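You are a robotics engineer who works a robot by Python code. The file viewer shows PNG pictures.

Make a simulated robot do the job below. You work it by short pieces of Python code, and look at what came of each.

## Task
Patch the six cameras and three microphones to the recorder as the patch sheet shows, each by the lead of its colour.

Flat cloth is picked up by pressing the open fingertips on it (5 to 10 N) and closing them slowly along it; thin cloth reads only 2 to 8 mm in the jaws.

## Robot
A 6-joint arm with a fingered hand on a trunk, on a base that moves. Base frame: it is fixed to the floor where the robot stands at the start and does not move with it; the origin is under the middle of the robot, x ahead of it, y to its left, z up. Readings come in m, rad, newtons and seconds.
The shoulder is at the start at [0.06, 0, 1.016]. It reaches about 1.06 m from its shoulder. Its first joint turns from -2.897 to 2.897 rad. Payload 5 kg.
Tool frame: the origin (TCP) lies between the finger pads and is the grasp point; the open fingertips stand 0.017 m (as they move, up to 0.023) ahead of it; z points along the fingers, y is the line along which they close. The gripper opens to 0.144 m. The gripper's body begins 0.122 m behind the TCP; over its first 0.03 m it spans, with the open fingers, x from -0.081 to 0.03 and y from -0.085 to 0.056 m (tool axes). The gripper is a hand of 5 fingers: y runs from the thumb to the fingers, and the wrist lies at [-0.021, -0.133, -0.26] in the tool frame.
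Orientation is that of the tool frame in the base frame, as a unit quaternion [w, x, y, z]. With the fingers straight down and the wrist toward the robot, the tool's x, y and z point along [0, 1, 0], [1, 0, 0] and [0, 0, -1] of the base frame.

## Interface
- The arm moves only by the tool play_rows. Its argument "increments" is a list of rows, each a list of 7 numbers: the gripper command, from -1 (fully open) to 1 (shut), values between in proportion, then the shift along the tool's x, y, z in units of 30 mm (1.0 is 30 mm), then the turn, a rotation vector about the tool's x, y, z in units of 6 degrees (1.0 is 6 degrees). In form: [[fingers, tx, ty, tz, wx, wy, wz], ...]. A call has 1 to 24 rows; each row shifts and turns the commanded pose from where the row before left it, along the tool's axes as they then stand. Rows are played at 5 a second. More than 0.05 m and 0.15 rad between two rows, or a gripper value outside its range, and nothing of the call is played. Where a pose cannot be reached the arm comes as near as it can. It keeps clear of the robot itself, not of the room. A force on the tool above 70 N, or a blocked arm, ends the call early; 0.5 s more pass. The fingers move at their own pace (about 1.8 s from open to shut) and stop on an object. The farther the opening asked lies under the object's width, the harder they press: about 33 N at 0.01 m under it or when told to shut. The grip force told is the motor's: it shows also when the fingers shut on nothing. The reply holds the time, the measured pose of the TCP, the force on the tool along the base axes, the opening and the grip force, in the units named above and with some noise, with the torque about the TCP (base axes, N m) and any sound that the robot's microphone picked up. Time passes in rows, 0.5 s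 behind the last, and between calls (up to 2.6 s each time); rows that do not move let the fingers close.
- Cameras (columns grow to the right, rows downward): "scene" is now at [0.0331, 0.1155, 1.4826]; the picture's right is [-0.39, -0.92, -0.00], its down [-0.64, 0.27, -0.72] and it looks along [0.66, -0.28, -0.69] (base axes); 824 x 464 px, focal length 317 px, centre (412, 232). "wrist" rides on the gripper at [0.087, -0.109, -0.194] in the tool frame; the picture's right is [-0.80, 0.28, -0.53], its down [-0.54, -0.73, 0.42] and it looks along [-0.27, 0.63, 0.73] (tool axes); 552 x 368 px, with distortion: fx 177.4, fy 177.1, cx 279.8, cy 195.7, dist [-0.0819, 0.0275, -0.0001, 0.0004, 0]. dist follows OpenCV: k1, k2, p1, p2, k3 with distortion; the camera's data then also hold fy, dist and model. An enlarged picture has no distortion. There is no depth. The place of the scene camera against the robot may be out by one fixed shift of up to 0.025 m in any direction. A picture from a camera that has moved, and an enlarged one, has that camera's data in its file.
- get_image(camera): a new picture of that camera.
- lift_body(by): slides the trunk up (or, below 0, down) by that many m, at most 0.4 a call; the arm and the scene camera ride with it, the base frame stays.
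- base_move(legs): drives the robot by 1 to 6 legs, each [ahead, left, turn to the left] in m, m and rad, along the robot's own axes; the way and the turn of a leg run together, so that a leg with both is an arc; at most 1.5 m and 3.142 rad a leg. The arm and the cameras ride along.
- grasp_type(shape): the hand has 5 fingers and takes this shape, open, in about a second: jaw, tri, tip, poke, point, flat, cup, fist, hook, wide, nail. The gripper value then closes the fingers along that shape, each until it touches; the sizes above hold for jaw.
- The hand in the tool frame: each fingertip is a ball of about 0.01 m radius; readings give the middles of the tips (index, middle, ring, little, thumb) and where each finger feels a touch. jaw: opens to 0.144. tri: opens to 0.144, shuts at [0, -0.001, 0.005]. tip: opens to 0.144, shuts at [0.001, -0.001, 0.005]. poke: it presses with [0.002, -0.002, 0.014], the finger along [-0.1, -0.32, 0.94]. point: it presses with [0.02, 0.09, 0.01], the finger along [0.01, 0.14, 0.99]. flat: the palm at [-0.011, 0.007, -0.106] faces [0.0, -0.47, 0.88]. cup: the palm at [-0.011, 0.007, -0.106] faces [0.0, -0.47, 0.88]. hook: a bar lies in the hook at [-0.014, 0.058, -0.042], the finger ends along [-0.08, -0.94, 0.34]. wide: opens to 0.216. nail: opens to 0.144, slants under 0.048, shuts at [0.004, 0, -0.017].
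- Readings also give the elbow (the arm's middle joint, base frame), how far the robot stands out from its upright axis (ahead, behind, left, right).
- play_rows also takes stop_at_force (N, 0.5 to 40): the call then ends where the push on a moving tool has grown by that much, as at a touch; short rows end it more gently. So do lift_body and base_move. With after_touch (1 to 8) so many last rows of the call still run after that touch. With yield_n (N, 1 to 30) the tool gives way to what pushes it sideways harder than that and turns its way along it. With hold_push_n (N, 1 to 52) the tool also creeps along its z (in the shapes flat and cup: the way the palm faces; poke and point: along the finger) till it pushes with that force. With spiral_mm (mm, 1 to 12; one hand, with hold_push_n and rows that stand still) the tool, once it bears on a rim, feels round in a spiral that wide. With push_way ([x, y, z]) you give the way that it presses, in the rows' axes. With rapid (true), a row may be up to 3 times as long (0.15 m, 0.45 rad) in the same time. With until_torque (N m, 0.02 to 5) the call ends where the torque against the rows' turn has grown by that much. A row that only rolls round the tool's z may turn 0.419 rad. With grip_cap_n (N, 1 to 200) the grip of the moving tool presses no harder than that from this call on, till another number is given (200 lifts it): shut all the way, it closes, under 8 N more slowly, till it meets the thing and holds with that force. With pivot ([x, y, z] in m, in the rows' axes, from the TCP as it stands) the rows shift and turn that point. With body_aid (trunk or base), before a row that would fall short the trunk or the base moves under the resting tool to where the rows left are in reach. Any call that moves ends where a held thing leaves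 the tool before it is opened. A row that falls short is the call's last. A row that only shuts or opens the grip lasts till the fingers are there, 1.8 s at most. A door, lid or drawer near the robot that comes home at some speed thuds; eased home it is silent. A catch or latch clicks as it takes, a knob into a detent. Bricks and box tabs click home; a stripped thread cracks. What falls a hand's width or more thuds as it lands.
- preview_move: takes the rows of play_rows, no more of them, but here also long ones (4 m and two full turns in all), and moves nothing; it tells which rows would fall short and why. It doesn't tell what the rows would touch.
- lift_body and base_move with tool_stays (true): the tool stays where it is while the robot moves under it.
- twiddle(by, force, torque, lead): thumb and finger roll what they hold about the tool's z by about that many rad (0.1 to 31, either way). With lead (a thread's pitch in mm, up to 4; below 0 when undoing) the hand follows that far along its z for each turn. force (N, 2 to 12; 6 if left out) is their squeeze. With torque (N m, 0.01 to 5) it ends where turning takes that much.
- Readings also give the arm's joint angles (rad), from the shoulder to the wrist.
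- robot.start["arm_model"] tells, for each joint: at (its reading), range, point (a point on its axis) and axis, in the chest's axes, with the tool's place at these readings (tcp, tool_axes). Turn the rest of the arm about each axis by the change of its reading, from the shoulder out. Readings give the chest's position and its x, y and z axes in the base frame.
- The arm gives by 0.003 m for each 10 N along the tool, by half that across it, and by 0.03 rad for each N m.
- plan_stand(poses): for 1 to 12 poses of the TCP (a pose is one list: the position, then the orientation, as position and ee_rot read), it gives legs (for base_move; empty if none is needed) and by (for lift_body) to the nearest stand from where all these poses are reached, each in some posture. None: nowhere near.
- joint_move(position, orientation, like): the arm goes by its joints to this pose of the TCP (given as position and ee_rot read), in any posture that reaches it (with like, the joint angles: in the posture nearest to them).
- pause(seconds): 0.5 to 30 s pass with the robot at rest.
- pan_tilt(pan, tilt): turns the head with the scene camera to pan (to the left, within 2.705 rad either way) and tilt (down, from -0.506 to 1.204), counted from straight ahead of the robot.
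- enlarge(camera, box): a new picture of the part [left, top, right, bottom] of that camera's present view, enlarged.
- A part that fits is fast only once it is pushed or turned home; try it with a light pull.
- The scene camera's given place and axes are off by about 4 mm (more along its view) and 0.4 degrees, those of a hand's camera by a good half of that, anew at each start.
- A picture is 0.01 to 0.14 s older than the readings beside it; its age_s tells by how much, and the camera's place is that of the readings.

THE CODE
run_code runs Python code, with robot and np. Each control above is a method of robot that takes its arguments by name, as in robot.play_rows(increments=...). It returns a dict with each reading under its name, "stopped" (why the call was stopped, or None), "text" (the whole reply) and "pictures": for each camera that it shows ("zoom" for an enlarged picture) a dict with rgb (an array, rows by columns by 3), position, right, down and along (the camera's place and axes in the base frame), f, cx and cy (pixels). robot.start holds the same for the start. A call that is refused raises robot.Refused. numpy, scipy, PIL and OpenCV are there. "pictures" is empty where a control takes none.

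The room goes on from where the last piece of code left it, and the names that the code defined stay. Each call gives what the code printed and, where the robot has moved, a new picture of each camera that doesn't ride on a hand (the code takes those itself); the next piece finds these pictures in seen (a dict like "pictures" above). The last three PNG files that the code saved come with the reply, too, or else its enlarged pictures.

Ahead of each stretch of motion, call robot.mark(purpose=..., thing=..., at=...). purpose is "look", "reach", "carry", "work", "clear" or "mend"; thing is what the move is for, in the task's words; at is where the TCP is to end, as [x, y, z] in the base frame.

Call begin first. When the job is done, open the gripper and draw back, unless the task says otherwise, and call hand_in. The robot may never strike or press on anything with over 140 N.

Request:
begin()

```text
The code runs in /workdir/runs/start0.
t: 0.0
position: [0.297, -0.3964, 1.2271]
ee_rot: [0.001, 0.708, 0.707, 0.0]
ft_force: [0.2, -0.3, -0.2]
ft_torque: [-0.04, -0.02, -0.02]
opening: 0.1437
finger_force: 0.0
shape: jaw
fingertips: [[0.009, 0.0807, 0.0057], [-0.0156, 0.0816, 0.0059], [-0.0391, 0.0832, -0.0002], [-0.0609, 0.0802, -0.0259], [0.0003, -0.083, 0.0036]]
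joint angles: [1.328, -0.01, 0.0, 1.388, 0.0, 1.927, -1.885]
elbow: [0.0651, -0.0345, 1.3725]
trunk travel left (down, up): [-0.425, 0.165]
robot x, y, heading: [-0.0025, -0.002, -0.002]
stands out: [0.405, 0.319, 0.319, 0.486]
chest position: [-0.0002, -0.0009, 1.016]
chest axes: [[1.0, 0.0, 0.0], [0.0, 1.0, 0.0006], [0.0, -0.0006, 1.0]]
head pan, tilt: [-0.401, 0.766]
at 0 s; pictures: scene
```

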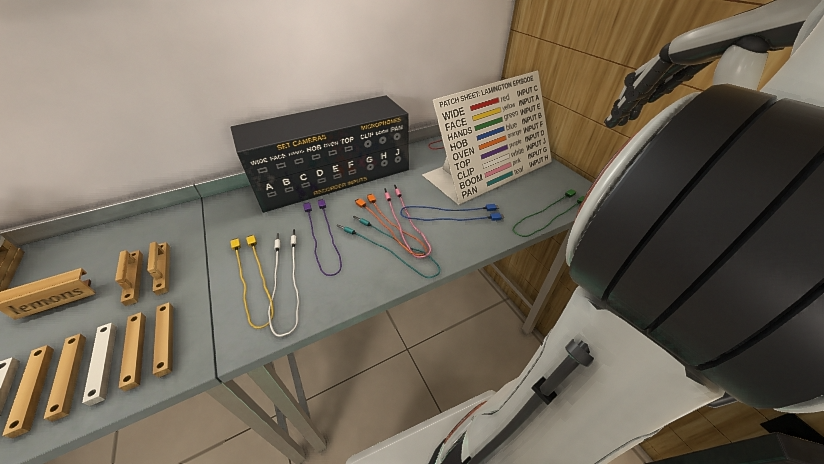

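```python
import pprint
print({k:v for k,v in robot.start.items() if k not in('pictures',)})
from PIL import Image
def save(p,name):
    Image.fromarray(p['rgb']).save(name)
r=robot.enlarge(camera='scene',box=[420,60,570,210]); print(r['text']); save(r['pictures']['zoom'],'a.png')
r=robot.enlarge(camera='scene',box=[225,90,425,220]); save(r['pictures']['zoom'],'b.png')
r=robot.enlarge(camera='scene',box=[220,170,520,345]); save(r['pictures']['zoom'],'c.png')
print({k:v for k,v in r['pictures']['zoom'].items() if k!='rgb'}, r['pictures']['zoom']['rgb'].shape)
```

```text
{'stopped': None, 'text': 't: 0.0\nposition: [0.297, -0.3964, 1.2271]\nee_rot: [0.001, 0.708, 0.707, 0.0]\nft_force: [0.2, -0.3, -0.2]\nft_torque: [-0.04, -0.02, -0.02]\nopening: 0.1437\nfinger_force: 0.0\nshape: jaw\nfingertips: [[0.009, 0.0807, 0.0057], [-0.0156, 0.0816, 0.0059], [-0.0391, 0.0832, -0.0002], [-0.0609, 0.0802, -0.0259], [0.0003, -0.083, 0.0036]]\njoint angles: [1.328, -0.01, 0.0, 1.388, 0.0, 1.927, -1.885]\nelbow: [0.0651, -0.0345, 1.3725]\ntrunk travel left (down, up): [-0.425, 0.165]\nrobot x, y, heading: [-0.0025, -0.002, -0.002]\nstands out: [0.405, 0.319, 0.319, 0.486]\nchest position: [-0.0002, -0.0009, 1.016]\nchest axes: [[1.0, 0.0, 0.0], [0.0, 1.0, 0.0006], [0.0, -0.0006, 1.0]]\nhead pan, tilt: [-0.401, 0.766]', 't': 0.0, 'position': [0.297, -0.3964, 1.2271], 'ee_rot': [0.001, 0.708, 0.707, 0.0], 'ft_force': [0.2, -0.3, -0.2], 'ft_torque': [-0.04, -0.02, -0.02], 'opening': 0.1437, 'finger_force': 0.0, 'shape': 'jaw', 'fingertips': [[0.009, 0.0807, 0.0057], [-0.0156, 0.0816, 0.0059], [-0.0391, 0.0832, -0.0002], [-0.0609, 0.0802, -0.0259], [0.0003, -0.083, 0.0036]], 'joint angles': [1.328, -0.01, 0.0, 1.388, 0.0, 1.927, -1.885], 'elbow': [0.0651, -0.0345, 1.3725], 'trunk travel left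 (down, up)': [-0.425, 0.165], 'robot x, y, heading': [-0.0025, -0.002, -0.002], 'stands out': [0.405, 0.319, 0.319, 0.486], 'chest position': [-0.0002, -0.0009, 1.016], 'chest axes': [[1.0, 0.0, 0.0], [0.0, 1.0, 0.0006], [0.0, -0.0006, 1.0]], 'head pan, tilt': [-0.401, 0.766], 'arm_model': {'at': [1.32767, -0.01134, 0.0, 1.38771, -0.00035, 1.92754, -1.88443], 'range': [[-2.86234, 2.86234], [-1.46608, 2.05949], [0.0, 0.0], [0.03491, 2.56563], [-2.86234, 2.86234], [-2.86234, 2.86234], [-3.00197, 3.00197]], 'point': [[0.06, 0.0005, -0.1714], [0.06, 0.0006, 0.0002], [0.0597, 0.0018, 0.1064], [0.0685, -0.0333, 0.3544], [0.0977, -0.151, 0.4182], [0.1636, -0.4166, 0.4723], [0.2057, -0.4167, 0.4164]], 'axis': [[0.0, -0.0006, -1.0], [0.9706, 0.2408, -0.0001], [0.0, 0.0, 0.0], [0.9706, 0.2408, -0.0001], [0.2363, -0.9522, 0.1937], [0.9586, -0.2678, 0.0965], [0.6019, -0.0009, -0.7986]], 'slides': [False, False, False, False, False, False, False], 'tcp': [0.2969, -0.3955, 0.2121], 'tool_axes': [[0.0007, 1.0, -0.0006], [1.0, -0.0007, 0.0001], [0.0001, -0.0006, -1.0]]}}
3.09 times; it has an f, cx and cy of its own
{'position': array([0.0331, 0.1155, 1.4826]), 'right': array([-3.903e-01, -9.207e-01, -5.000e-04]), 'down': array([-0.6383,  0.271 , -0.7205]), 'along': array([ 0.6635, -0.2808, -0.6935]), 'f': 841.0, 'cx': 523.4, 'cy': 164.4, 'age_s': 0.032} (464, 824, 3)
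at 0 s; pictures: a.png, b.png, c.png
```

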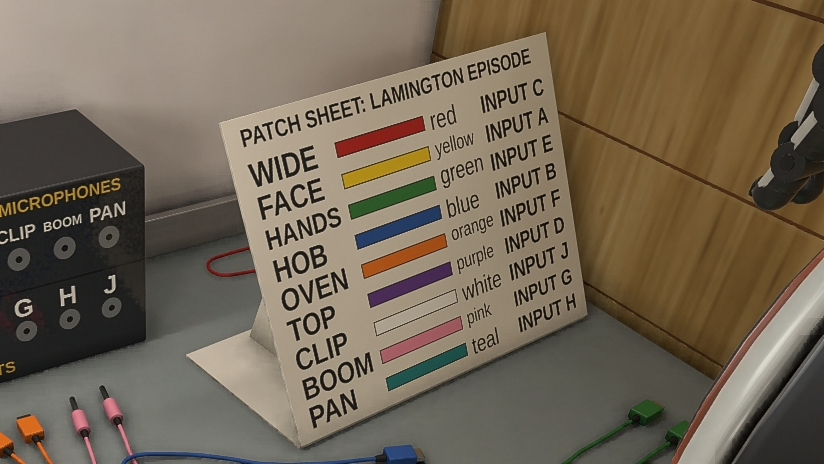

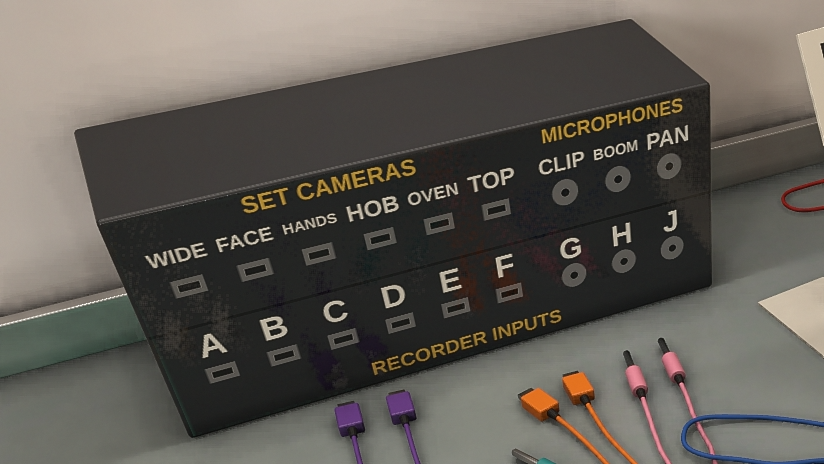

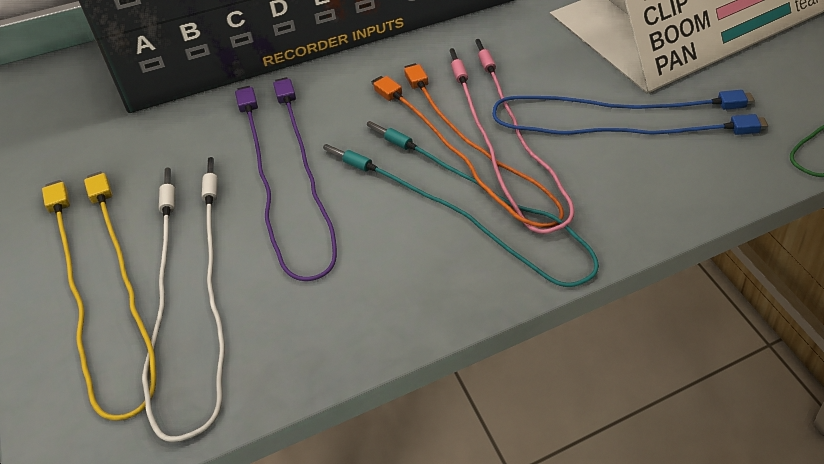

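```python
Z={}
def zoom(box,name=None,cam='scene'):
    r=robot.enlarge(camera=cam,box=box); p=r['pictures']['zoom']
    if name: save(p,name+'.png'); Z[name]=p
    return p
zoom([445,70,555,200],'a')
zoom([225,215,325,271],'b')
zoom([245,135,410,205],'c')
print(robot.start['pictures']['scene'].keys())
print({k:v for k,v in robot.start['pictures']['scene'].items() if k!='rgb'})
```

```text
dict_keys(['position', 'right', 'down', 'along', 'f', 'cx', 'cy', 'age_s', 'rgb'])
{'position': array([0.0331, 0.1155, 1.4826]), 'right': array([-3.903e-01, -9.207e-01, -5.000e-04]), 'down': array([-0.6383,  0.271 , -0.7205]), 'along': array([ 0.6635, -0.2808, -0.6935]), 'f': 317.2, 'cx': 412.0, 'cy': 232.0, 'age_s': 0.032}
at 0 s; pictures: a.png, b.png, c.png
```

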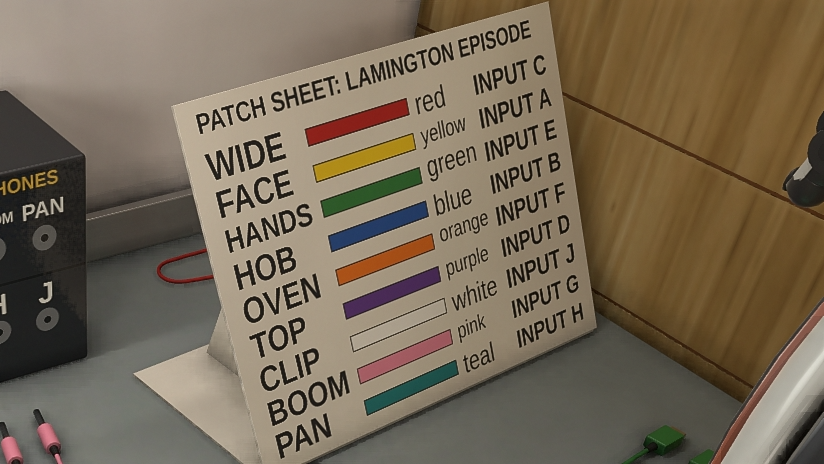

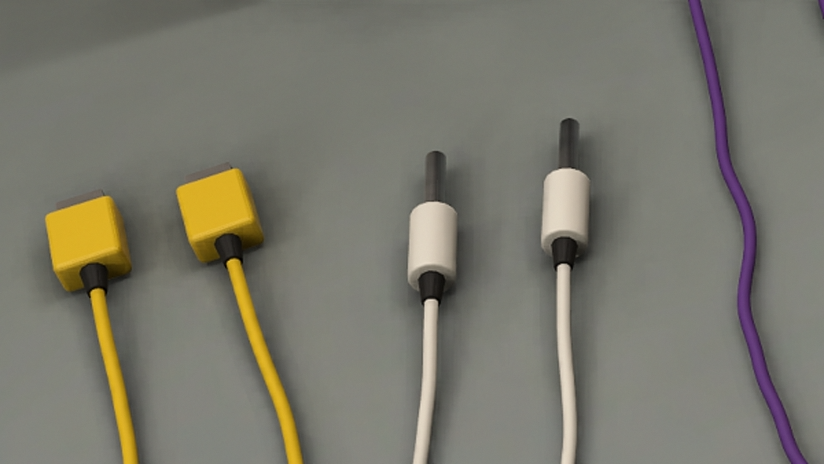

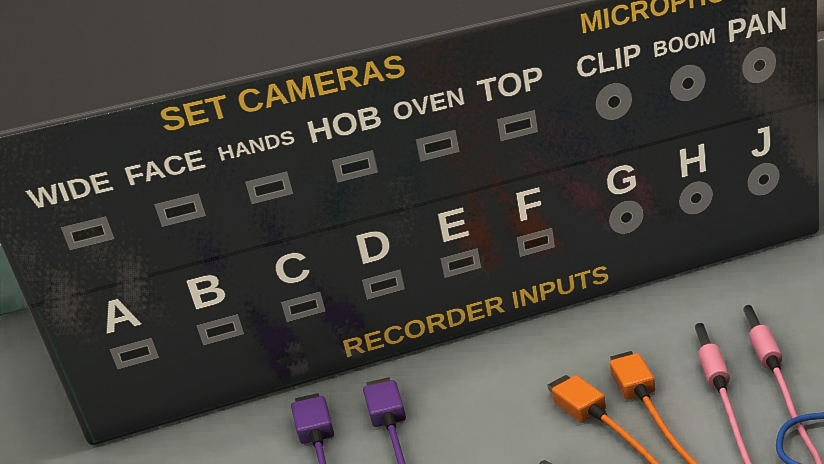

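```python
r=robot.get_image(camera='wrist'); p=r['pictures']['wrist']; W0=p
print({k:v for k,v in p.items() if k!='rgb'})
Image.fromarray(p['rgb']).resize((1104,736),Image.LANCZOS).save('a.png')
zoom([470,170,610,250],'b')
zoom([330,175,430,245],'c')
```

```text
{'position': array([ 0.1881, -0.3098,  1.4211]), 'right': array([ 0.283 , -0.7973,  0.533 ]), 'down': array([-0.7264, -0.5411, -0.4237]), 'along': array([ 0.6263, -0.2673, -0.7323]), 'f': 177.4, 'cx': 279.8, 'cy': 195.7, 'fy': 177.1, 'dist': array([-0.0819,  0.0275, -0.0001,  0.0004,  0.    ]), 'model': 'radial', 'age_s': 0.044}
at 0 s; pictures: a.png, b.png, c.png
```

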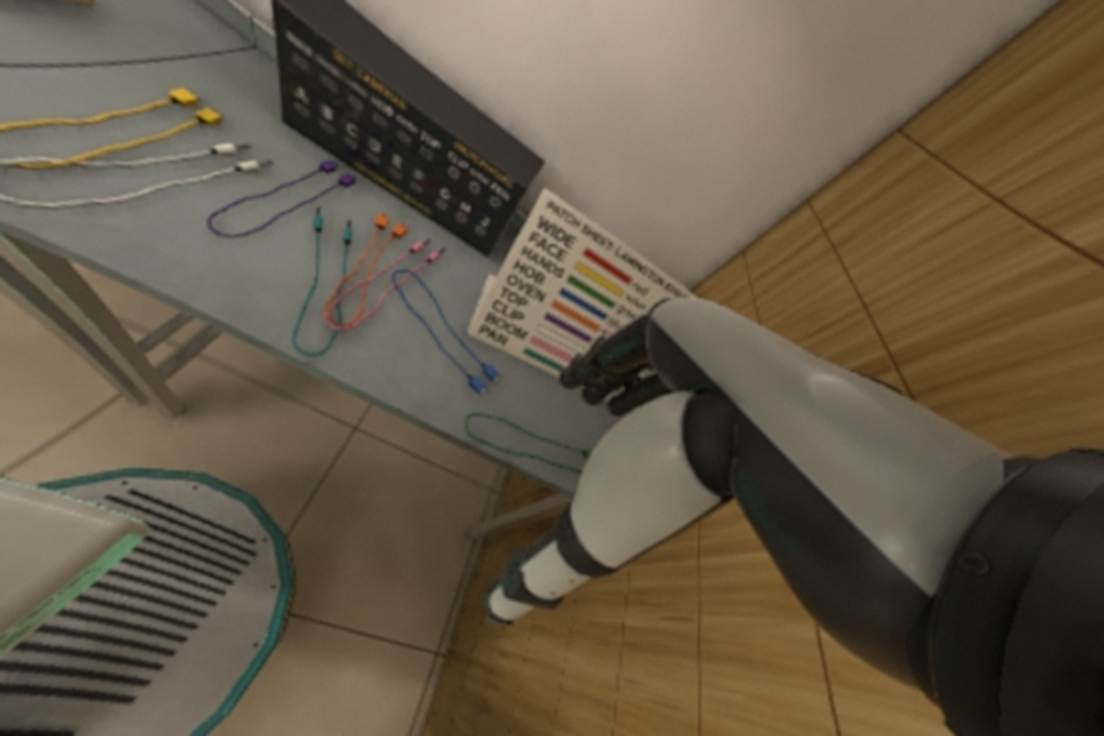

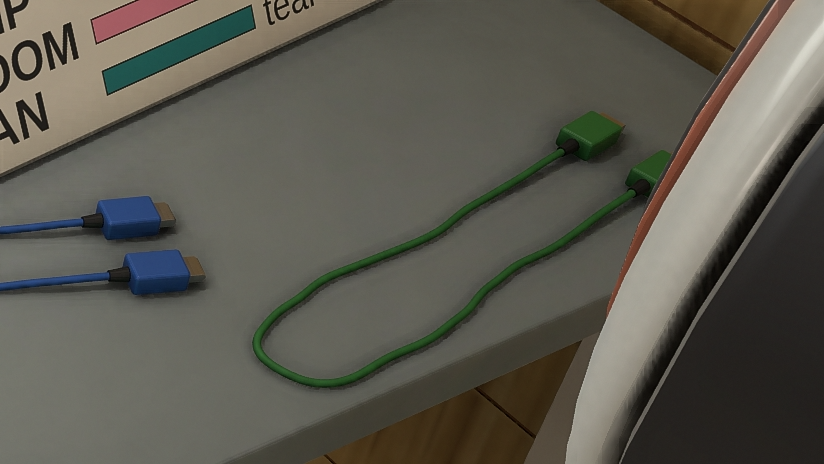

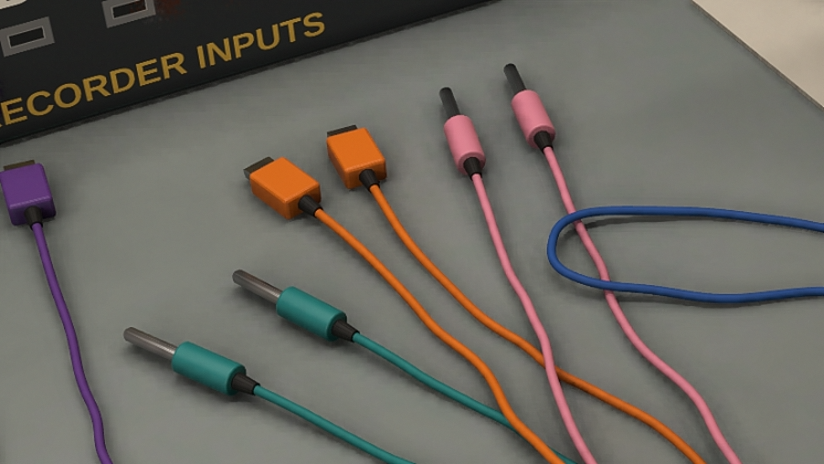

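```python
zoom([125,0,285,135],'a',cam='wrist')
zoom([70,30,190,110],'b',cam='wrist')
zoom([180,100,320,240],'c',cam='wrist')
for k in 'abc': print({kk:v for kk,v in Z[k].items() if kk!='rgb'},Z[k]['rgb'].shape)
WA,WB,WC=Z['a'],Z['b'],Z['c']
```

```text
{'position': array([ 0.1881, -0.3098,  1.4211]), 'right': array([ 0.283 , -0.7973,  0.533 ]), 'down': array([-0.7264, -0.5411, -0.4237]), 'along': array([ 0.6263, -0.2673, -0.7323]), 'f': 448.4, 'cx': 477.6, 'cy': 527.4, 'age_s': 0.044} (372, 552, 3)
{'position': array([ 0.1881, -0.3098,  1.4211]), 'right': array([ 0.283 , -0.7973,  0.533 ]), 'down': array([-0.7264, -0.5411, -0.4237]), 'along': array([ 0.6263, -0.2673, -0.7323]), 'f': 754.2, 'cx': 947.8, 'cy': 750.5, 'age_s': 0.044} (372, 552, 3)
{'position': array([ 0.1881, -0.3098,  1.4211]), 'right': array([ 0.283 , -0.7973,  0.533 ]), 'down': array([-0.7264, -0.5411, -0.4237]), 'along': array([ 0.6263, -0.2673, -0.7323]), 'f': 453.1, 'cx': 356.5, 'cy': 255.5, 'age_s': 0.044} (372, 552, 3)
at 0 s; pictures: a.png, b.png, c.png
```

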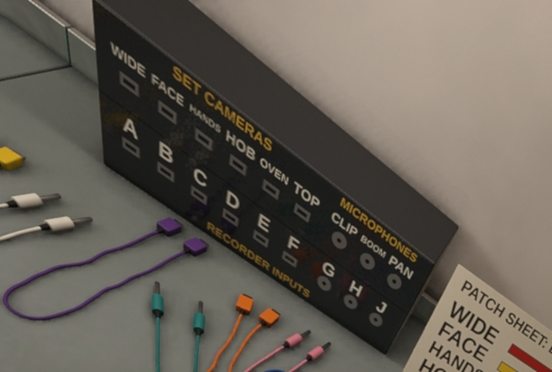

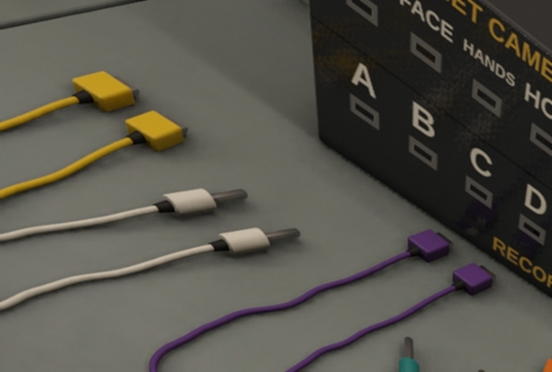

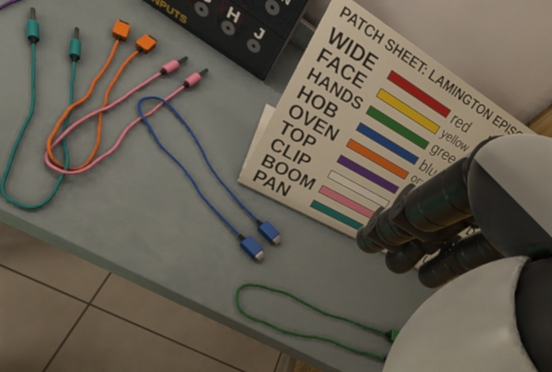

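```python
import cv2
from scipy.spatial.transform import Rotation as Rot
from scipy.optimize import least_squares
np.set_printoptions(precision=4,suppress=True,linewidth=150)
def ray(p,u,v):
    if 'dist' in p and p.get('dist') is not None:
        K=np.array([[p['f'],0,p['cx']],[0,p['fy'],p['cy']],[0,0,1.]])
        x,y=cv2.undistortPoints(np.array([[[u,v]]],float),K,np.array(p['dist']))[0,0]
    else:
        x=(u-p['cx'])/p['f']; y=(v-p['cy'])/p['f']
    d=np.array(p['right'])*x+np.array(p['down'])*y+np.array(p['along'])
    return np.array(p['position'],float), d/np.linalg.norm(d)
def proj(p,X):
    X=np.atleast_2d(X)-np.array(p['position'])
    c=np.stack([X@p['right'],X@p['down'],X@p['along']],1)
    x=c[:,0]/c[:,2]; y=c[:,1]/c[:,2]
    if 'dist' in p and p.get('dist') is not None:
        k1,k2,p1,p2,k3=p['dist']; r2=x*x+y*y; g=1+k1*r2+k2*r2*r2
        x,y=x*g+2*p1*x*y+p2*(r2+2*x*x), y*g+p1*(r2+2*y*y)+2*p2*x*y
        return np.stack([p['f']*x+p['cx'],p['fy']*y+p['cy']],1).squeeze()
    return np.stack([p['f']*x+p['cx'],p['f']*y+p['cy']],1).squeeze()
def tri(*rs):
    A=np.zeros((3,3));b=np.zeros(3)
    for o,d in rs:
        M=np.eye(3)-np.outer(d,d);A+=M;b+=M@o
    X=np.linalg.solve(A,b)
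    return X,[float(np.linalg.norm(np.cross(X-o,d))) for o,d in rs]
def onz(r,z):
    o,d=r; return o+d*(z-o[2])/d[2]
def onplane(r,P,n):
    o,d=r; return o+d*((P-o)@n)/(d@n)
SB=zoom([225,90,425,220]); SC=zoom([220,170,520,345]); SA=zoom([420,60,570,210])
S0=robot.start['pictures']['scene']
pairs={'BL':((SB,192,437),(WA,105,165)),'BR':((SB,711,286),(WA,386,353)),'TR':((SB,710,84),(WA,434,264)),'TRb':((SB,631,19),(WA,458,228)),
'WIDE':((SB,189,287),(WA,129,84)),'A':((SB,222,372),(WA,131,148)),'PAN':((SB,669,166),(WA,394,281)),'J':((SB,672,248),(WA,376,319)),'F':((SB,509,293),(WA,289,258)),'TOP':((SB,496,209),(WA,302,212)),
'white1':((SC,167,199),(WB,190,201)),'white2':((SC,209,186),(WB,245,240)),'yel1':((SC,55,193),(WB,103,84)),'pur1':((SC,247,96),(WB,429,242)),'blue1':((SC,735,97),(WC,269,232)),'sheetBL':((SA,301,446),(WC,238,181)),'sheetTL':((SA,220,123),(WA,459,265)),'footL':((SA,187,355),(WC,267,104))}
for k,(a,b) in pairs.items():
    X,e=tri(ray(*a),ray(*b)); print(k,X,np.round(e,4))
```

```text
BL [0.8334 0.236  0.8844] [0.0097 0.0097]
BR [ 0.8593 -0.2257  0.8969] [0.0073 0.0073]
TR [ 0.8575 -0.2258  1.0842] [0.0111 0.0111]
TRb [ 1.0109 -0.213   1.082 ] [0.0136 0.0136]
WIDE [0.835  0.198  1.0143] [0.01 0.01]
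A [0.8345 0.1974 0.9368] [0.0101 0.0101]
PAN [ 0.8545 -0.1872  1.023 ] [0.0104 0.0104]
J [ 0.8547 -0.1874  0.9463] [0.0092 0.0092]
F [ 0.8459 -0.0367  0.9434] [0.0093 0.0093]
TOP [ 0.8486 -0.037   1.0193] [0.0102 0.0102]
white1 [0.6821 0.2125 0.8882] [0.0075 0.0075]
white2 [0.6811 0.172  0.8898] [0.0085 0.0085]
yel1 [0.7266 0.3104 0.8924] [0.0085 0.0085]
pur1 [0.7961 0.1139 0.8969] [0.0094 0.0094]
blue1 [ 0.5772 -0.362   0.9123] [0.0065 0.0065]
sheetBL [ 0.6312 -0.2886  0.9031] [0.0072 0.0072]
sheetTL [ 0.7781 -0.2625  1.1463] [0.0114 0.0114]
footL [ 0.8123 -0.2542  0.8985] [0.0089 0.0089]
at 0 s; pictures: 014_zoom.png, 015_zoom.png, 016_zoom.png
```

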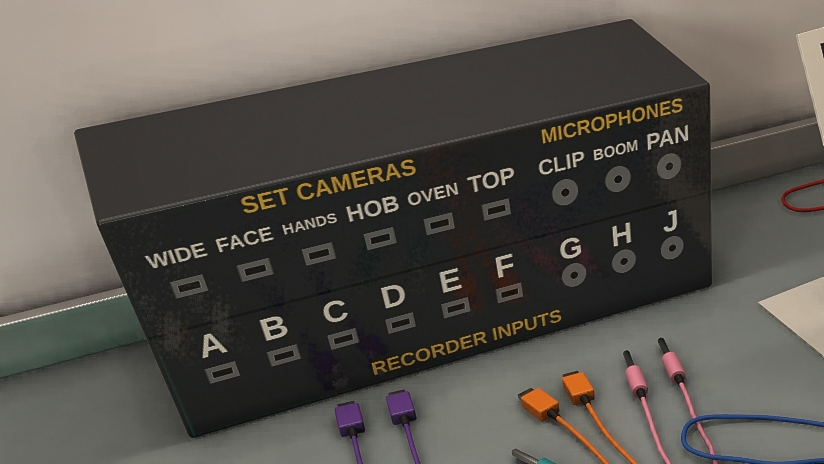

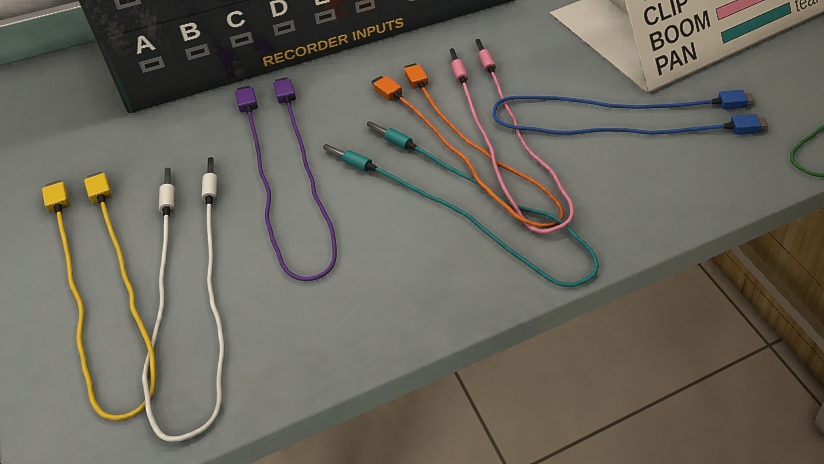

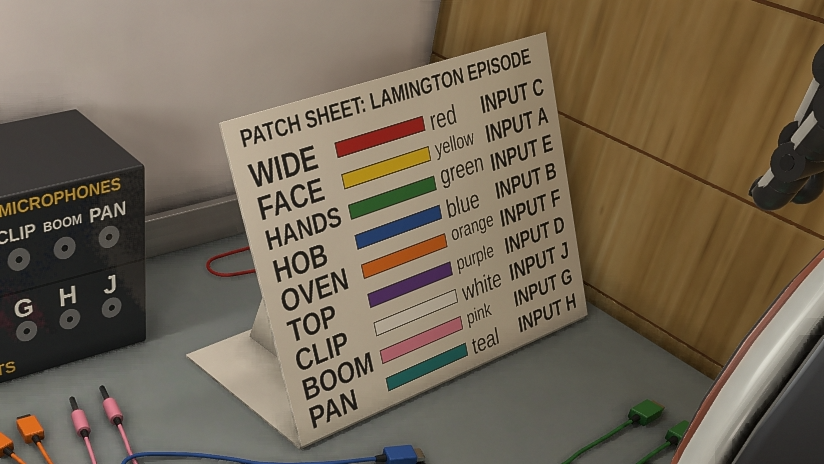

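```python
def quatR(q): return Rot.from_quat([q[1],q[2],q[3],q[0]]).as_matrix()
def Rquat(R):
    q=Rot.from_matrix(R).as_quat(); return [float(q[3]),float(q[0]),float(q[1]),float(q[2])]
R0=quatR(robot.start['ee_rot']);P0=np.array(robot.start['position'])
tips=np.array(robot.start['fingertips'])@R0.T+P0
H=zoom([590,40,740,140])
im=H['rgb'].copy()
for t in proj(H,tips): cv2.circle(im,(int(t[0]),int(t[1])),4,(255,0,0),-1)
print(proj(H,tips),proj(S0,tips))
Image.fromarray(im).save('a.png')
H2=zoom([220,130,380,330],cam='wrist')
im=H2['rgb'].copy()
for t in proj(H2,tips): cv2.circle(im,(int(t[0]),int(t[1])),2,(255,0,0),-1)
Image.fromarray(im).resize((1104,744),Image.LANCZOS).save('b.png')
zoom([250,150,310,205],'c')
```

```text
[[116.2367 441.7081]
 [163.0838 429.1066]
 [212.575  401.0248]
 [294.0108 328.3843]
 [567.1675 667.4725]] [[601.2675 135.1843]
 [611.3646 132.4682]
 [622.0316 126.4157]
 [639.5837 110.7593]
 [698.458  183.844 ]]
at 0 s; pictures: a.png, b.png, c.png
```

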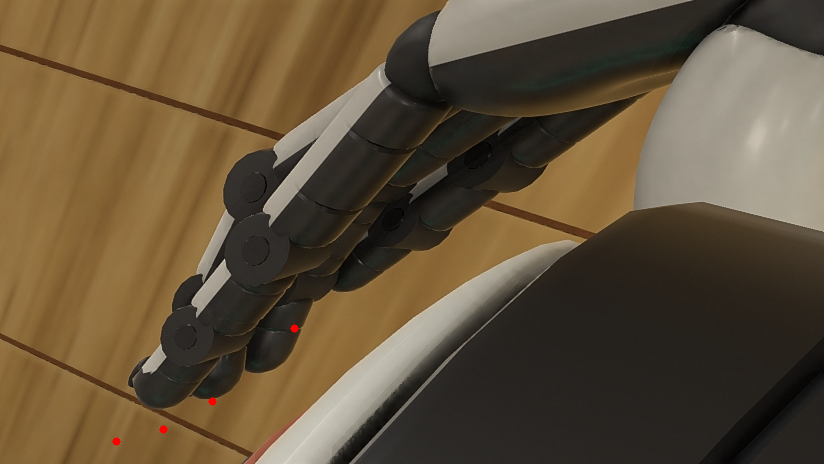

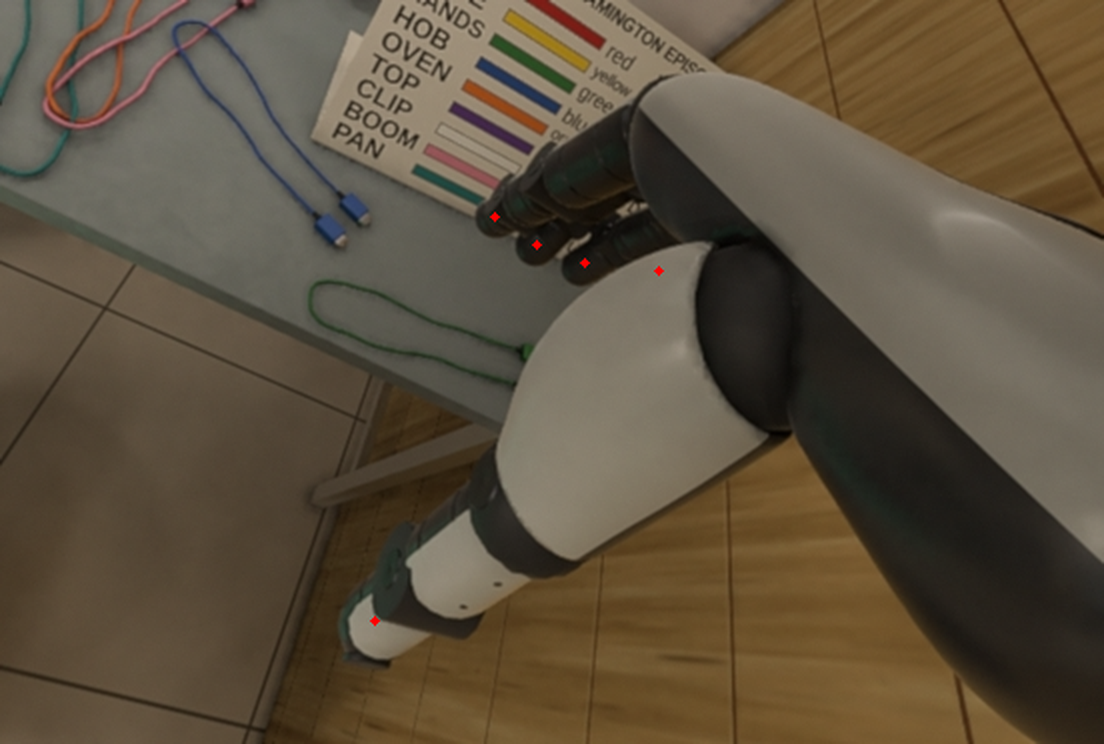

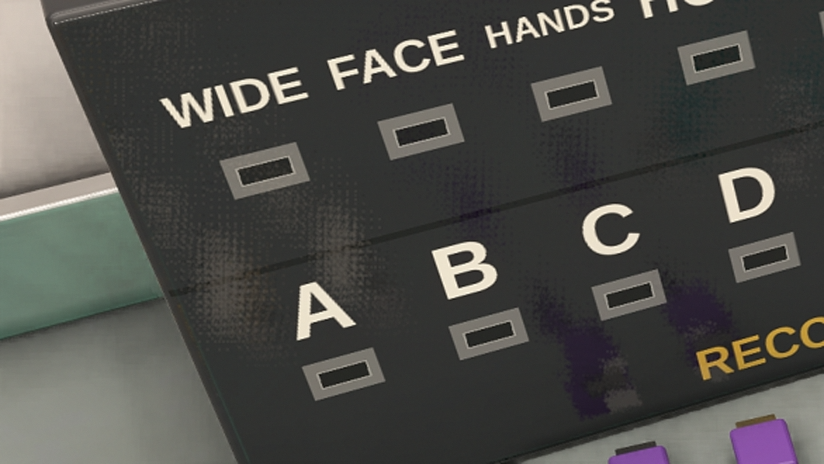

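```python
def adj(p,sh,rv):
    q=dict(p); R=Rot.from_rotvec(rv).as_matrix()
    q['position']=np.array(p['position'])+sh
    for k in('right','down','along'): q[k]=R@np.array(p[k])
    return q
names=list(pairs)
def res(x,full=False):
    out=[];Xs={}
    for k in names:
        a,b=pairs[k]
        pa=adj(a[0],x[:3],x[3:6]);pb=adj(b[0],x[6:9],x[9:12])
        X,e=tri(ray(pa,*a[1:]),ray(pb,*b[1:]));Xs[k]=X
        out+=list((proj(pa,X)-a[1:])/1.5)+list((proj(pb,X)-b[1:])/1.0)
    out+=list(((proj(adj(H,x[:3],x[3:6]),tips[:3])-np.array([[158,386],[218,376],[268,349]]))/3).ravel())
    out+=list(x[:3]/0.015)+list(x[3:6]/0.005)+list(x[6:9]/0.002)+list(x[9:12]/0.003)
    for a,b in(('WIDE','PAN'),('A','J'),('BL','BR'),('BL','sheetBL'),('white1','blue1')): out.append((Xs[a][2]-Xs[b][2])/0.002)
    return Xs if full else np.array(out)
s=least_squares(res,np.zeros(12));print(s.x,s.cost)
Xs=res(s.x,True)
for k in Xs: print(k,Xs[k])
SSH,SRV=s.x[:3],s.x[3:6]
```

```text
[ 0.0091 -0.0002 -0.0229  0.0014  0.0034  0.0011  0.0012  0.0003  0.0008 -0.0008 -0.0022  0.0009] 12.887913170821271
BL [0.8317 0.2367 0.8769]
BR [ 0.8755 -0.2241  0.876 ]
TR [ 0.8717 -0.224   1.0675]
TRb [ 1.0251 -0.2111  1.0659]
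WIDE [0.8333 0.1988 1.006 ]
A [0.8335 0.1987 0.9284]
PAN [ 0.8678 -0.1847  1.0059]
J [ 0.8688 -0.185   0.9277]
F [ 0.8532 -0.033   0.9293]
TOP [ 0.8551 -0.0334  1.006 ]
white1 [0.6801 0.213  0.882 ]
white2 [0.6804 0.1736 0.8824]
yel1 [0.7222 0.3084 0.888 ]
pur1 [0.7979 0.1167 0.8867]
blue1 [ 0.5968 -0.3661  0.8821]
sheetBL [ 0.648  -0.2888  0.8775]
sheetTL [ 0.793  -0.2613  1.1296]
footL [ 0.83   -0.2534  0.8759]
at 0 s; pictures: none, as the robot has not moved
```

```python
TZ=0.876
def sc(p): return adj(p,SSH,SRV)
def topview(ps,x0,x1,y0,y1,z,res=0.001,grid=0.05):
    xs=np.arange(x1,x0,-res);ys=np.arange(y1,y0,-res)
    G=np.stack(np.meshgrid(xs,ys,indexing='ij'),-1).reshape(-1,2)
    G=np.c_[G,np.full(len(G),z)]
    out=np.zeros((len(xs),len(ys),3),np.uint8)
    for p in ps:
        uv=proj(p,G).reshape(len(xs),len(ys),2).astype(np.float32)
        h,w=p['rgb'].shape[:2]
        m=(uv[...,0]>=0)&(uv[...,0]<w-1)&(uv[...,1]>=0)&(uv[...,1]<h-1)&(((G-p['position'])@p['along'])>0).reshape(len(xs),len(ys))
        im=cv2.remap(np.ascontiguousarray(p['rgb']),uv[...,0],uv[...,1],cv2.INTER_CUBIC)
        out[m]=im[m]
    if grid:
        o=out.copy()
        for x in np.arange(np.ceil(x0/grid)*grid,x1,grid):
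            r=int(round((x1-x)/res));cv2.line(o,(0,r),(len(ys),r),(255,255,255),1)
        for y in np.arange(np.ceil(y0/grid)*grid,y1,grid):
            c=int(round((y1-y)/res));cv2.line(o,(c,0),(c,len(xs)),(255,255,255),1)
        out=cv2.addWeighted(out,0.8,o,0.2,0)
        for x in np.arange(np.ceil(x0/grid)*grid,x1,grid):
            r=int(round((x1-x)/res));cv2.putText(out,'%.2f'%x,(2,r-2),0,0.4,(0,255,255),1)
        for y in np.arange(np.ceil(y0/grid)*grid,y1,grid):
            c=int(round((y1-y)/res));cv2.putText(out,'%.2f'%y,(c+2,12),0,0.4,(0,255,255),1)
    return out
ps=[sc(S0)]
for b in ([200,200,400,350],[280,170,480,290],[440,150,620,260],[400,100,520,170]):
    ps.append(sc(zoom(b)))
PS0=ps
Image.fromarray(topview(ps,0.3,1.2,-0.9,0.55,TZ+0.003,res=0.001,grid=0.1)).save('a.png')
```

```text
at 0 s; pictures: a.png
```

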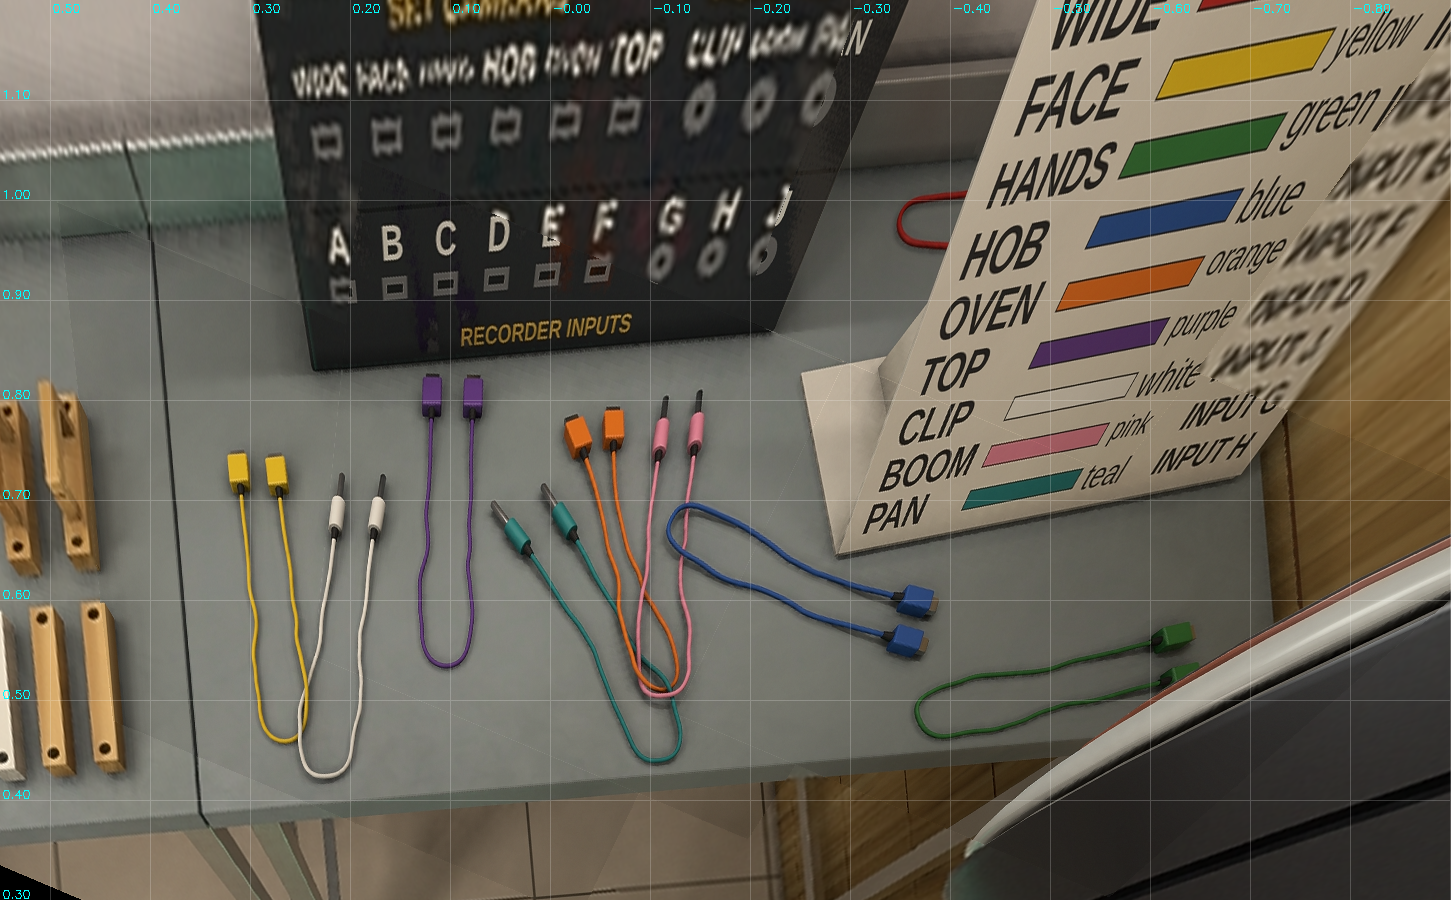

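```python
PB=sc(zoom([470,195,515,230],'a'));PT=sc(zoom([330,205,380,245],'b'));PP=sc(zoom([295,188,340,220],'c'))
print(PB['f'],PT['f'],PP['f'],PB['rgb'].shape,PT['rgb'].shape,PP['rgb'].shape)
```

```text
4204.8 3679.2 4599.0 (464, 824, 3) (464, 824, 3) (464, 824, 3)
at 0 s; pictures: a.png, b.png, c.png
```

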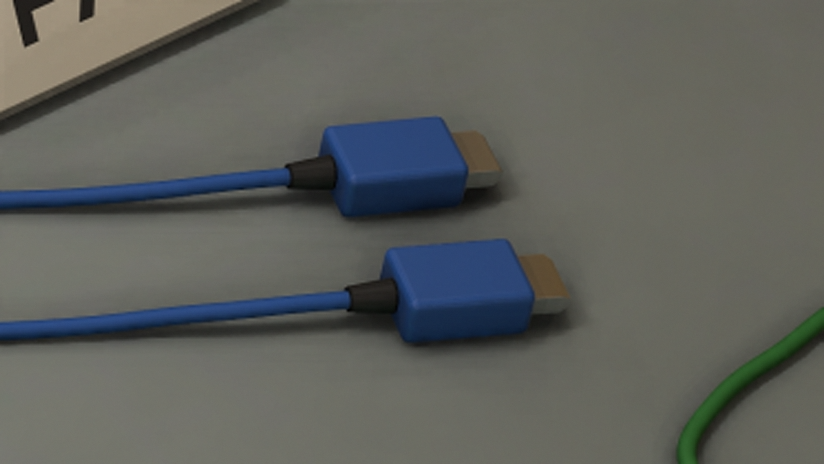

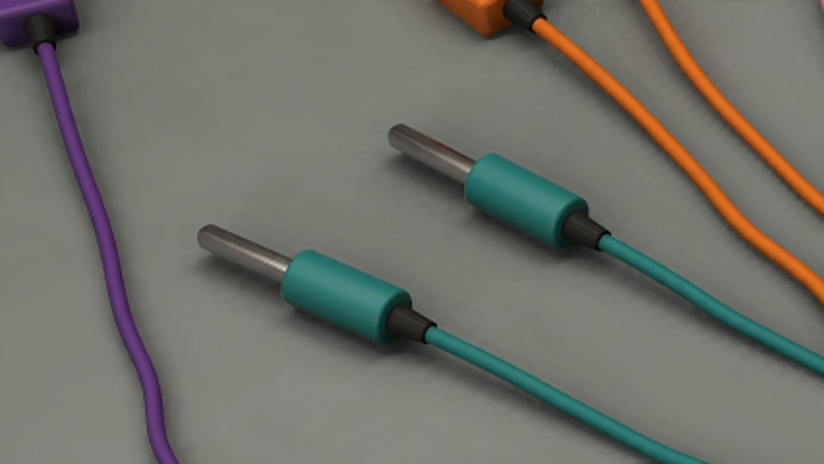

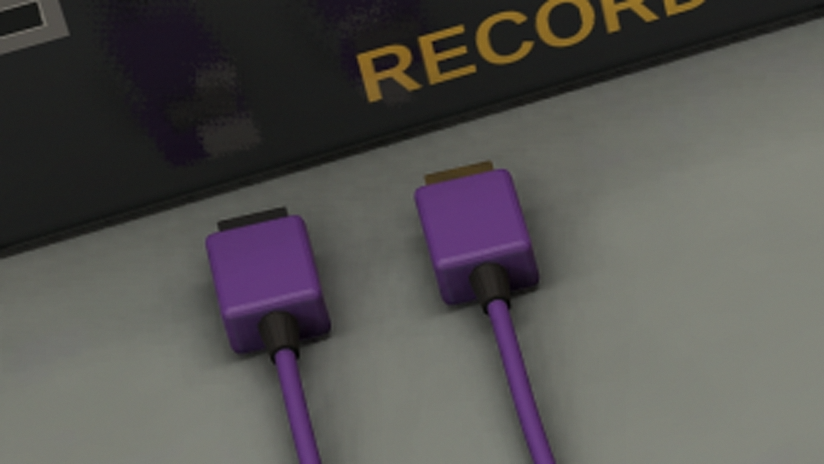

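```python
def Rz(a): return Rot.from_rotvec([0,0,a]).as_matrix()
def f(x):
    c=np.array([x[0],x[1],TZ]);R=Rz(x[2]);L,W,Hh,l,w,h=x[3:]
    pts=np.array([[-L/2,W/2,Hh],[L/2,W/2,Hh],[L/2,-W/2,Hh],[-L/2,-W/2,Hh],[-L/2,-W/2,0],[L/2,-W/2,0],[L/2+l,w/2,Hh/2+h/2],[L/2+l,-w/2,Hh/2+h/2],[L/2+l,-w/2,Hh/2-h/2]])
    return (proj(PB,pts@R.T+c)-np.array([[385,246],[513,236],[535,291],[408,304],[407,348],[531,335],[553,252],[572,296],[569,312]])).ravel()
s=least_squares(f,[0.56,-0.355,-1.7,0.03,0.02,0.012,0.01,0.014,0.005]);print(s.x,s.fun)
r=0.007
for pts in ([(203,236),(296,275),(397,318),(432,333)],[(394,135),(480,180),(574,224),(606,241)]):
    X=np.array([onz(ray(PT,*p),TZ+r) for p in pts]);print(X,np.linalg.norm(np.diff(X,axis=0),axis=1))
d=np.linalg.norm(X[1]-PT['position']);print(d, 61*d/PT['f'],27*d/PT['f'],17*d/PT['f'])
for pts in ([(205,234),(303,214),(323,291),(224,314)],):
    X=np.array([onz(ray(PP,*p),TZ+0.012) for p in pts]);print(X,np.linalg.norm(np.diff(X,axis=0),axis=1))
```

```text
[ 0.5562 -0.3522 -1.8472  0.027   0.018   0.0117  0.0087  0.0136  0.0045] [ 0.7218  0.5319 -1.6444  0.0561  4.4612  1.7984  4.0346 -0.4134 -4.9511 -1.9828 -2.6893  0.2144 -1.2601  0.5239  1.3404 -0.5939 -0.1123 -0.1334]
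[[0.6917 0.0586 0.883 ]
 [0.6706 0.0422 0.883 ]
 [0.648  0.0248 0.883 ]
 [0.6403 0.0188 0.883 ]] [0.0268 0.0285 0.0098]
[[ 0.7088  0.0087  0.883 ]
 [ 0.6855 -0.0055  0.883 ]
 [ 0.6624 -0.0212  0.883 ]
 [ 0.654  -0.0263  0.883 ]] [0.0273 0.0279 0.0098]
0.8723992355683833 0.014464109961315336 0.006402147032057608 0.004030981464628864
[[0.8111 0.127  0.888 ]
 [0.8099 0.1082 0.888 ]
 [0.7845 0.1088 0.888 ]
 [0.7849 0.1276 0.888 ]] [0.0189 0.0255 0.0188]
at 0 s; pictures: none, as the robot has not moved
```

```python
AM=robot.start['arm_model']
AT=np.array(AM['at']);RG=np.array(AM['range']);PTS=np.array(AM['point']);AX=np.array(AM['axis'])
TCP0=np.array(AM['tcp']);TA0=np.array(AM['tool_axes']).T
U,_,Vt=np.linalg.svd(TA0);TA0=U@Vt
def fk(q):
    R=np.eye(3);t=np.zeros(3);pts=[]
    for i in range(7):
        pts.append(R@PTS[i]+t)
        if i==2: continue
        Ri=Rot.from_rotvec(AX[i]/np.linalg.norm(AX[i])*(q[i]-AT[i])).as_matrix()
        t=R@(PTS[i]-Ri@PTS[i])+t;R=R@Ri
    return R@TCP0+t,R@TA0,np.array(pts)
IDX=[0,1,3,4,5,6]
def ik(P,R,q0,chest=(0,0,1.016),head=0.):
    Rc=Rz(head);Pc=Rc.T@(np.array(P)-chest);Rr=Rc.T@R
    def f(x):
        q=np.zeros(7);q[IDX]=x;p,r,_=fk(q)
        return np.r_[p-Pc,0.3*Rot.from_matrix(r@Rr.T).as_rotvec()]
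    s=least_squares(f,np.clip(np.array(q0)[IDX],RG[IDX,0]+1e-3,RG[IDX,1]-1e-3),bounds=(RG[IDX,0],RG[IDX,1]))
    q=np.zeros(7);q[IDX]=s.x
    return q,np.linalg.norm(s.fun),fk(q)[2]@Rc.T+chest
def gripR(yaw,tilt,opt=1):
    # plug points along yaw; fingers lean toward the plug's tip by tilt
    a=np.array([np.cos(yaw),np.sin(yaw),0]);up=np.array([0,0,1.]);left=np.cross(up,a)
    z=a*np.sin(tilt)-up*np.cos(tilt);y=-left if opt==1 else left
    return np.stack([np.cross(y,z),y,z],1)
D=np.radians
PY=D(5.2)
print(np.linalg.norm(PTS[3]-PTS[1]),np.linalg.norm(PTS[5]-PTS[3]),TA0.T@(PTS[5]-TCP0),TA0.T@AX[6])
for opt in(1,2):
  for nm,P,yaw in(('A',[0.815,0.197,0.93],PY),('J',[0.85,-0.187,0.93],PY),('WIDE',[0.815,0.197,1.006],PY),('yel',[0.72,0.31,0.886],0),('teal',[0.66,0.03,0.886],D(37)),('blue',[0.556,-0.352,0.886],D(-105)),('green',[0.56,-0.62,0.886],D(-80))):
    q,e,pts=ik(P,gripR(yaw,D(30),opt),AT);print(opt,nm,q.round(2),round(e,4),pts[3].round(2),pts[5].round(2))
```

```text
0.3559200752978118 0.41214476825503926 [-0.0213 -0.1333 -0.2602] [0.     0.6018 0.7987]
1 A [-0.49  0.77  0.    1.14 -1.27  1.43  2.05] 0.0 [0.3  0.13 1.24] [0.65 0.32 1.14]
1 J [ 0.11  0.64  0.    1.35 -1.1   0.84  1.88] 0.0 [ 0.3  -0.03  1.28] [ 0.69 -0.07  1.14]
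1 WIDE [-0.49  0.72  0.    1.03 -1.28  1.56  1.88] 0.0 [0.29 0.12 1.26] [0.65 0.32 1.22]
1 yel [-0.71  0.82  0.    1.17 -1.31  1.65  2.23] 0.0 [0.28 0.19 1.23] [0.57 0.44 1.1 ]
1 teal [-0.12  0.13  0.    2.22  1.77 -0.37 -0.5 ] 0.0 [0.14 0.01 1.36] [0.46 0.05 1.1 ]
1 blue [ 0.26  0.64  0.    1.61 -1.1   1.63 -3.  ] 0.1429 [ 0.29 -0.06  1.28] [ 0.63 -0.15  1.05]
1 green [ 0.64  1.06  0.    0.77  2.86 -1.78  0.05] 0.019 [ 0.32 -0.19  1.16] [ 0.65 -0.44  1.09]
2 A [-0.08  0.7   0.    1.2   0.56  1.09 -2.48] 0.0 [0.32 0.02 1.26] [0.72 0.05 1.17]
2 J [ 0.45  1.27  0.    0.21  0.18  1.93 -2.86] 0.0088 [ 0.38 -0.15  1.08] [ 0.74 -0.32  1.16]
2 WIDE [-0.08  0.66  0.    1.08  0.44  1.23 -2.38] 0.0 [0.31 0.02 1.27] [0.72 0.05 1.24]
2 yel [-0.31  0.51  0.    1.62  0.83  0.66 -2.36] 0.0 [0.26 0.06 1.31] [0.61 0.18 1.12]
2 teal [ 0.12  0.53  0.    1.49  0.22  1.52 -3.  ] 0.0833 [ 0.27 -0.03  1.3 ] [ 0.66 -0.07  1.16]
2 blue [ 0.49  0.2   0.    2.07 -1.29  0.32  0.6 ] 0.0 [ 0.16 -0.05  1.36] [ 0.46 -0.21  1.12]
2 green [ 0.99  0.68  0.    1.35  0.67  0.65 -2.11] 0.0 [ 0.2  -0.21  1.27] [ 0.41 -0.53  1.12]
at 0 s; pictures: none, as the robot has not moved
```

```python
robot.mark(purpose='reach',thing='yellow lead, first plug',at=[0.72,0.274,0.886])
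r=robot.grasp_type(shape='nail');print(r['text'])
last=r
p=zoom([220,130,380,330],cam='wrist');Image.fromarray(p['rgb']).resize((1104,744),Image.LANCZOS).save('b.png')
zoom([590,20,780,150],'a')
```

```text
t: 0.9
position: [0.2973, -0.3962, 1.227]
ee_rot: [0.001, 0.708, 0.706, 0.0]
ft_force: [0.2, 0.0, 0.3]
ft_torque: [0.01, 0.01, 0.0]
opening: 0.14
finger_force: 0.1
shape: nail
fingertips: [[0.0, 0.0763, 0.0057], [-0.0134, -0.0056, -0.0605], [-0.0365, -0.0099, -0.0761], [-0.0526, -0.0128, -0.08], [0.0003, -0.083, 0.0036]]
joint angles: [1.326, -0.012, 0.0, 1.389, 0.0, 1.925, -1.881]
elbow: [0.0651, -0.0345, 1.3725]
trunk travel left (down, up): [-0.425, 0.165]
robot x, y, heading: [-0.0025, -0.002, -0.002]
stands out: [0.387, 0.319, 0.319, 0.486]
chest position: [-0.0003, -0.0009, 1.016]
chest axes: [[1.0, 0.0, 0.0001], [0.0, 1.0, 0.0006], [-0.0001, -0.0006, 1.0]]
head pan, tilt: [-0.401, 0.766]
at 1 s; pictures: scene, b.png, a.png
```

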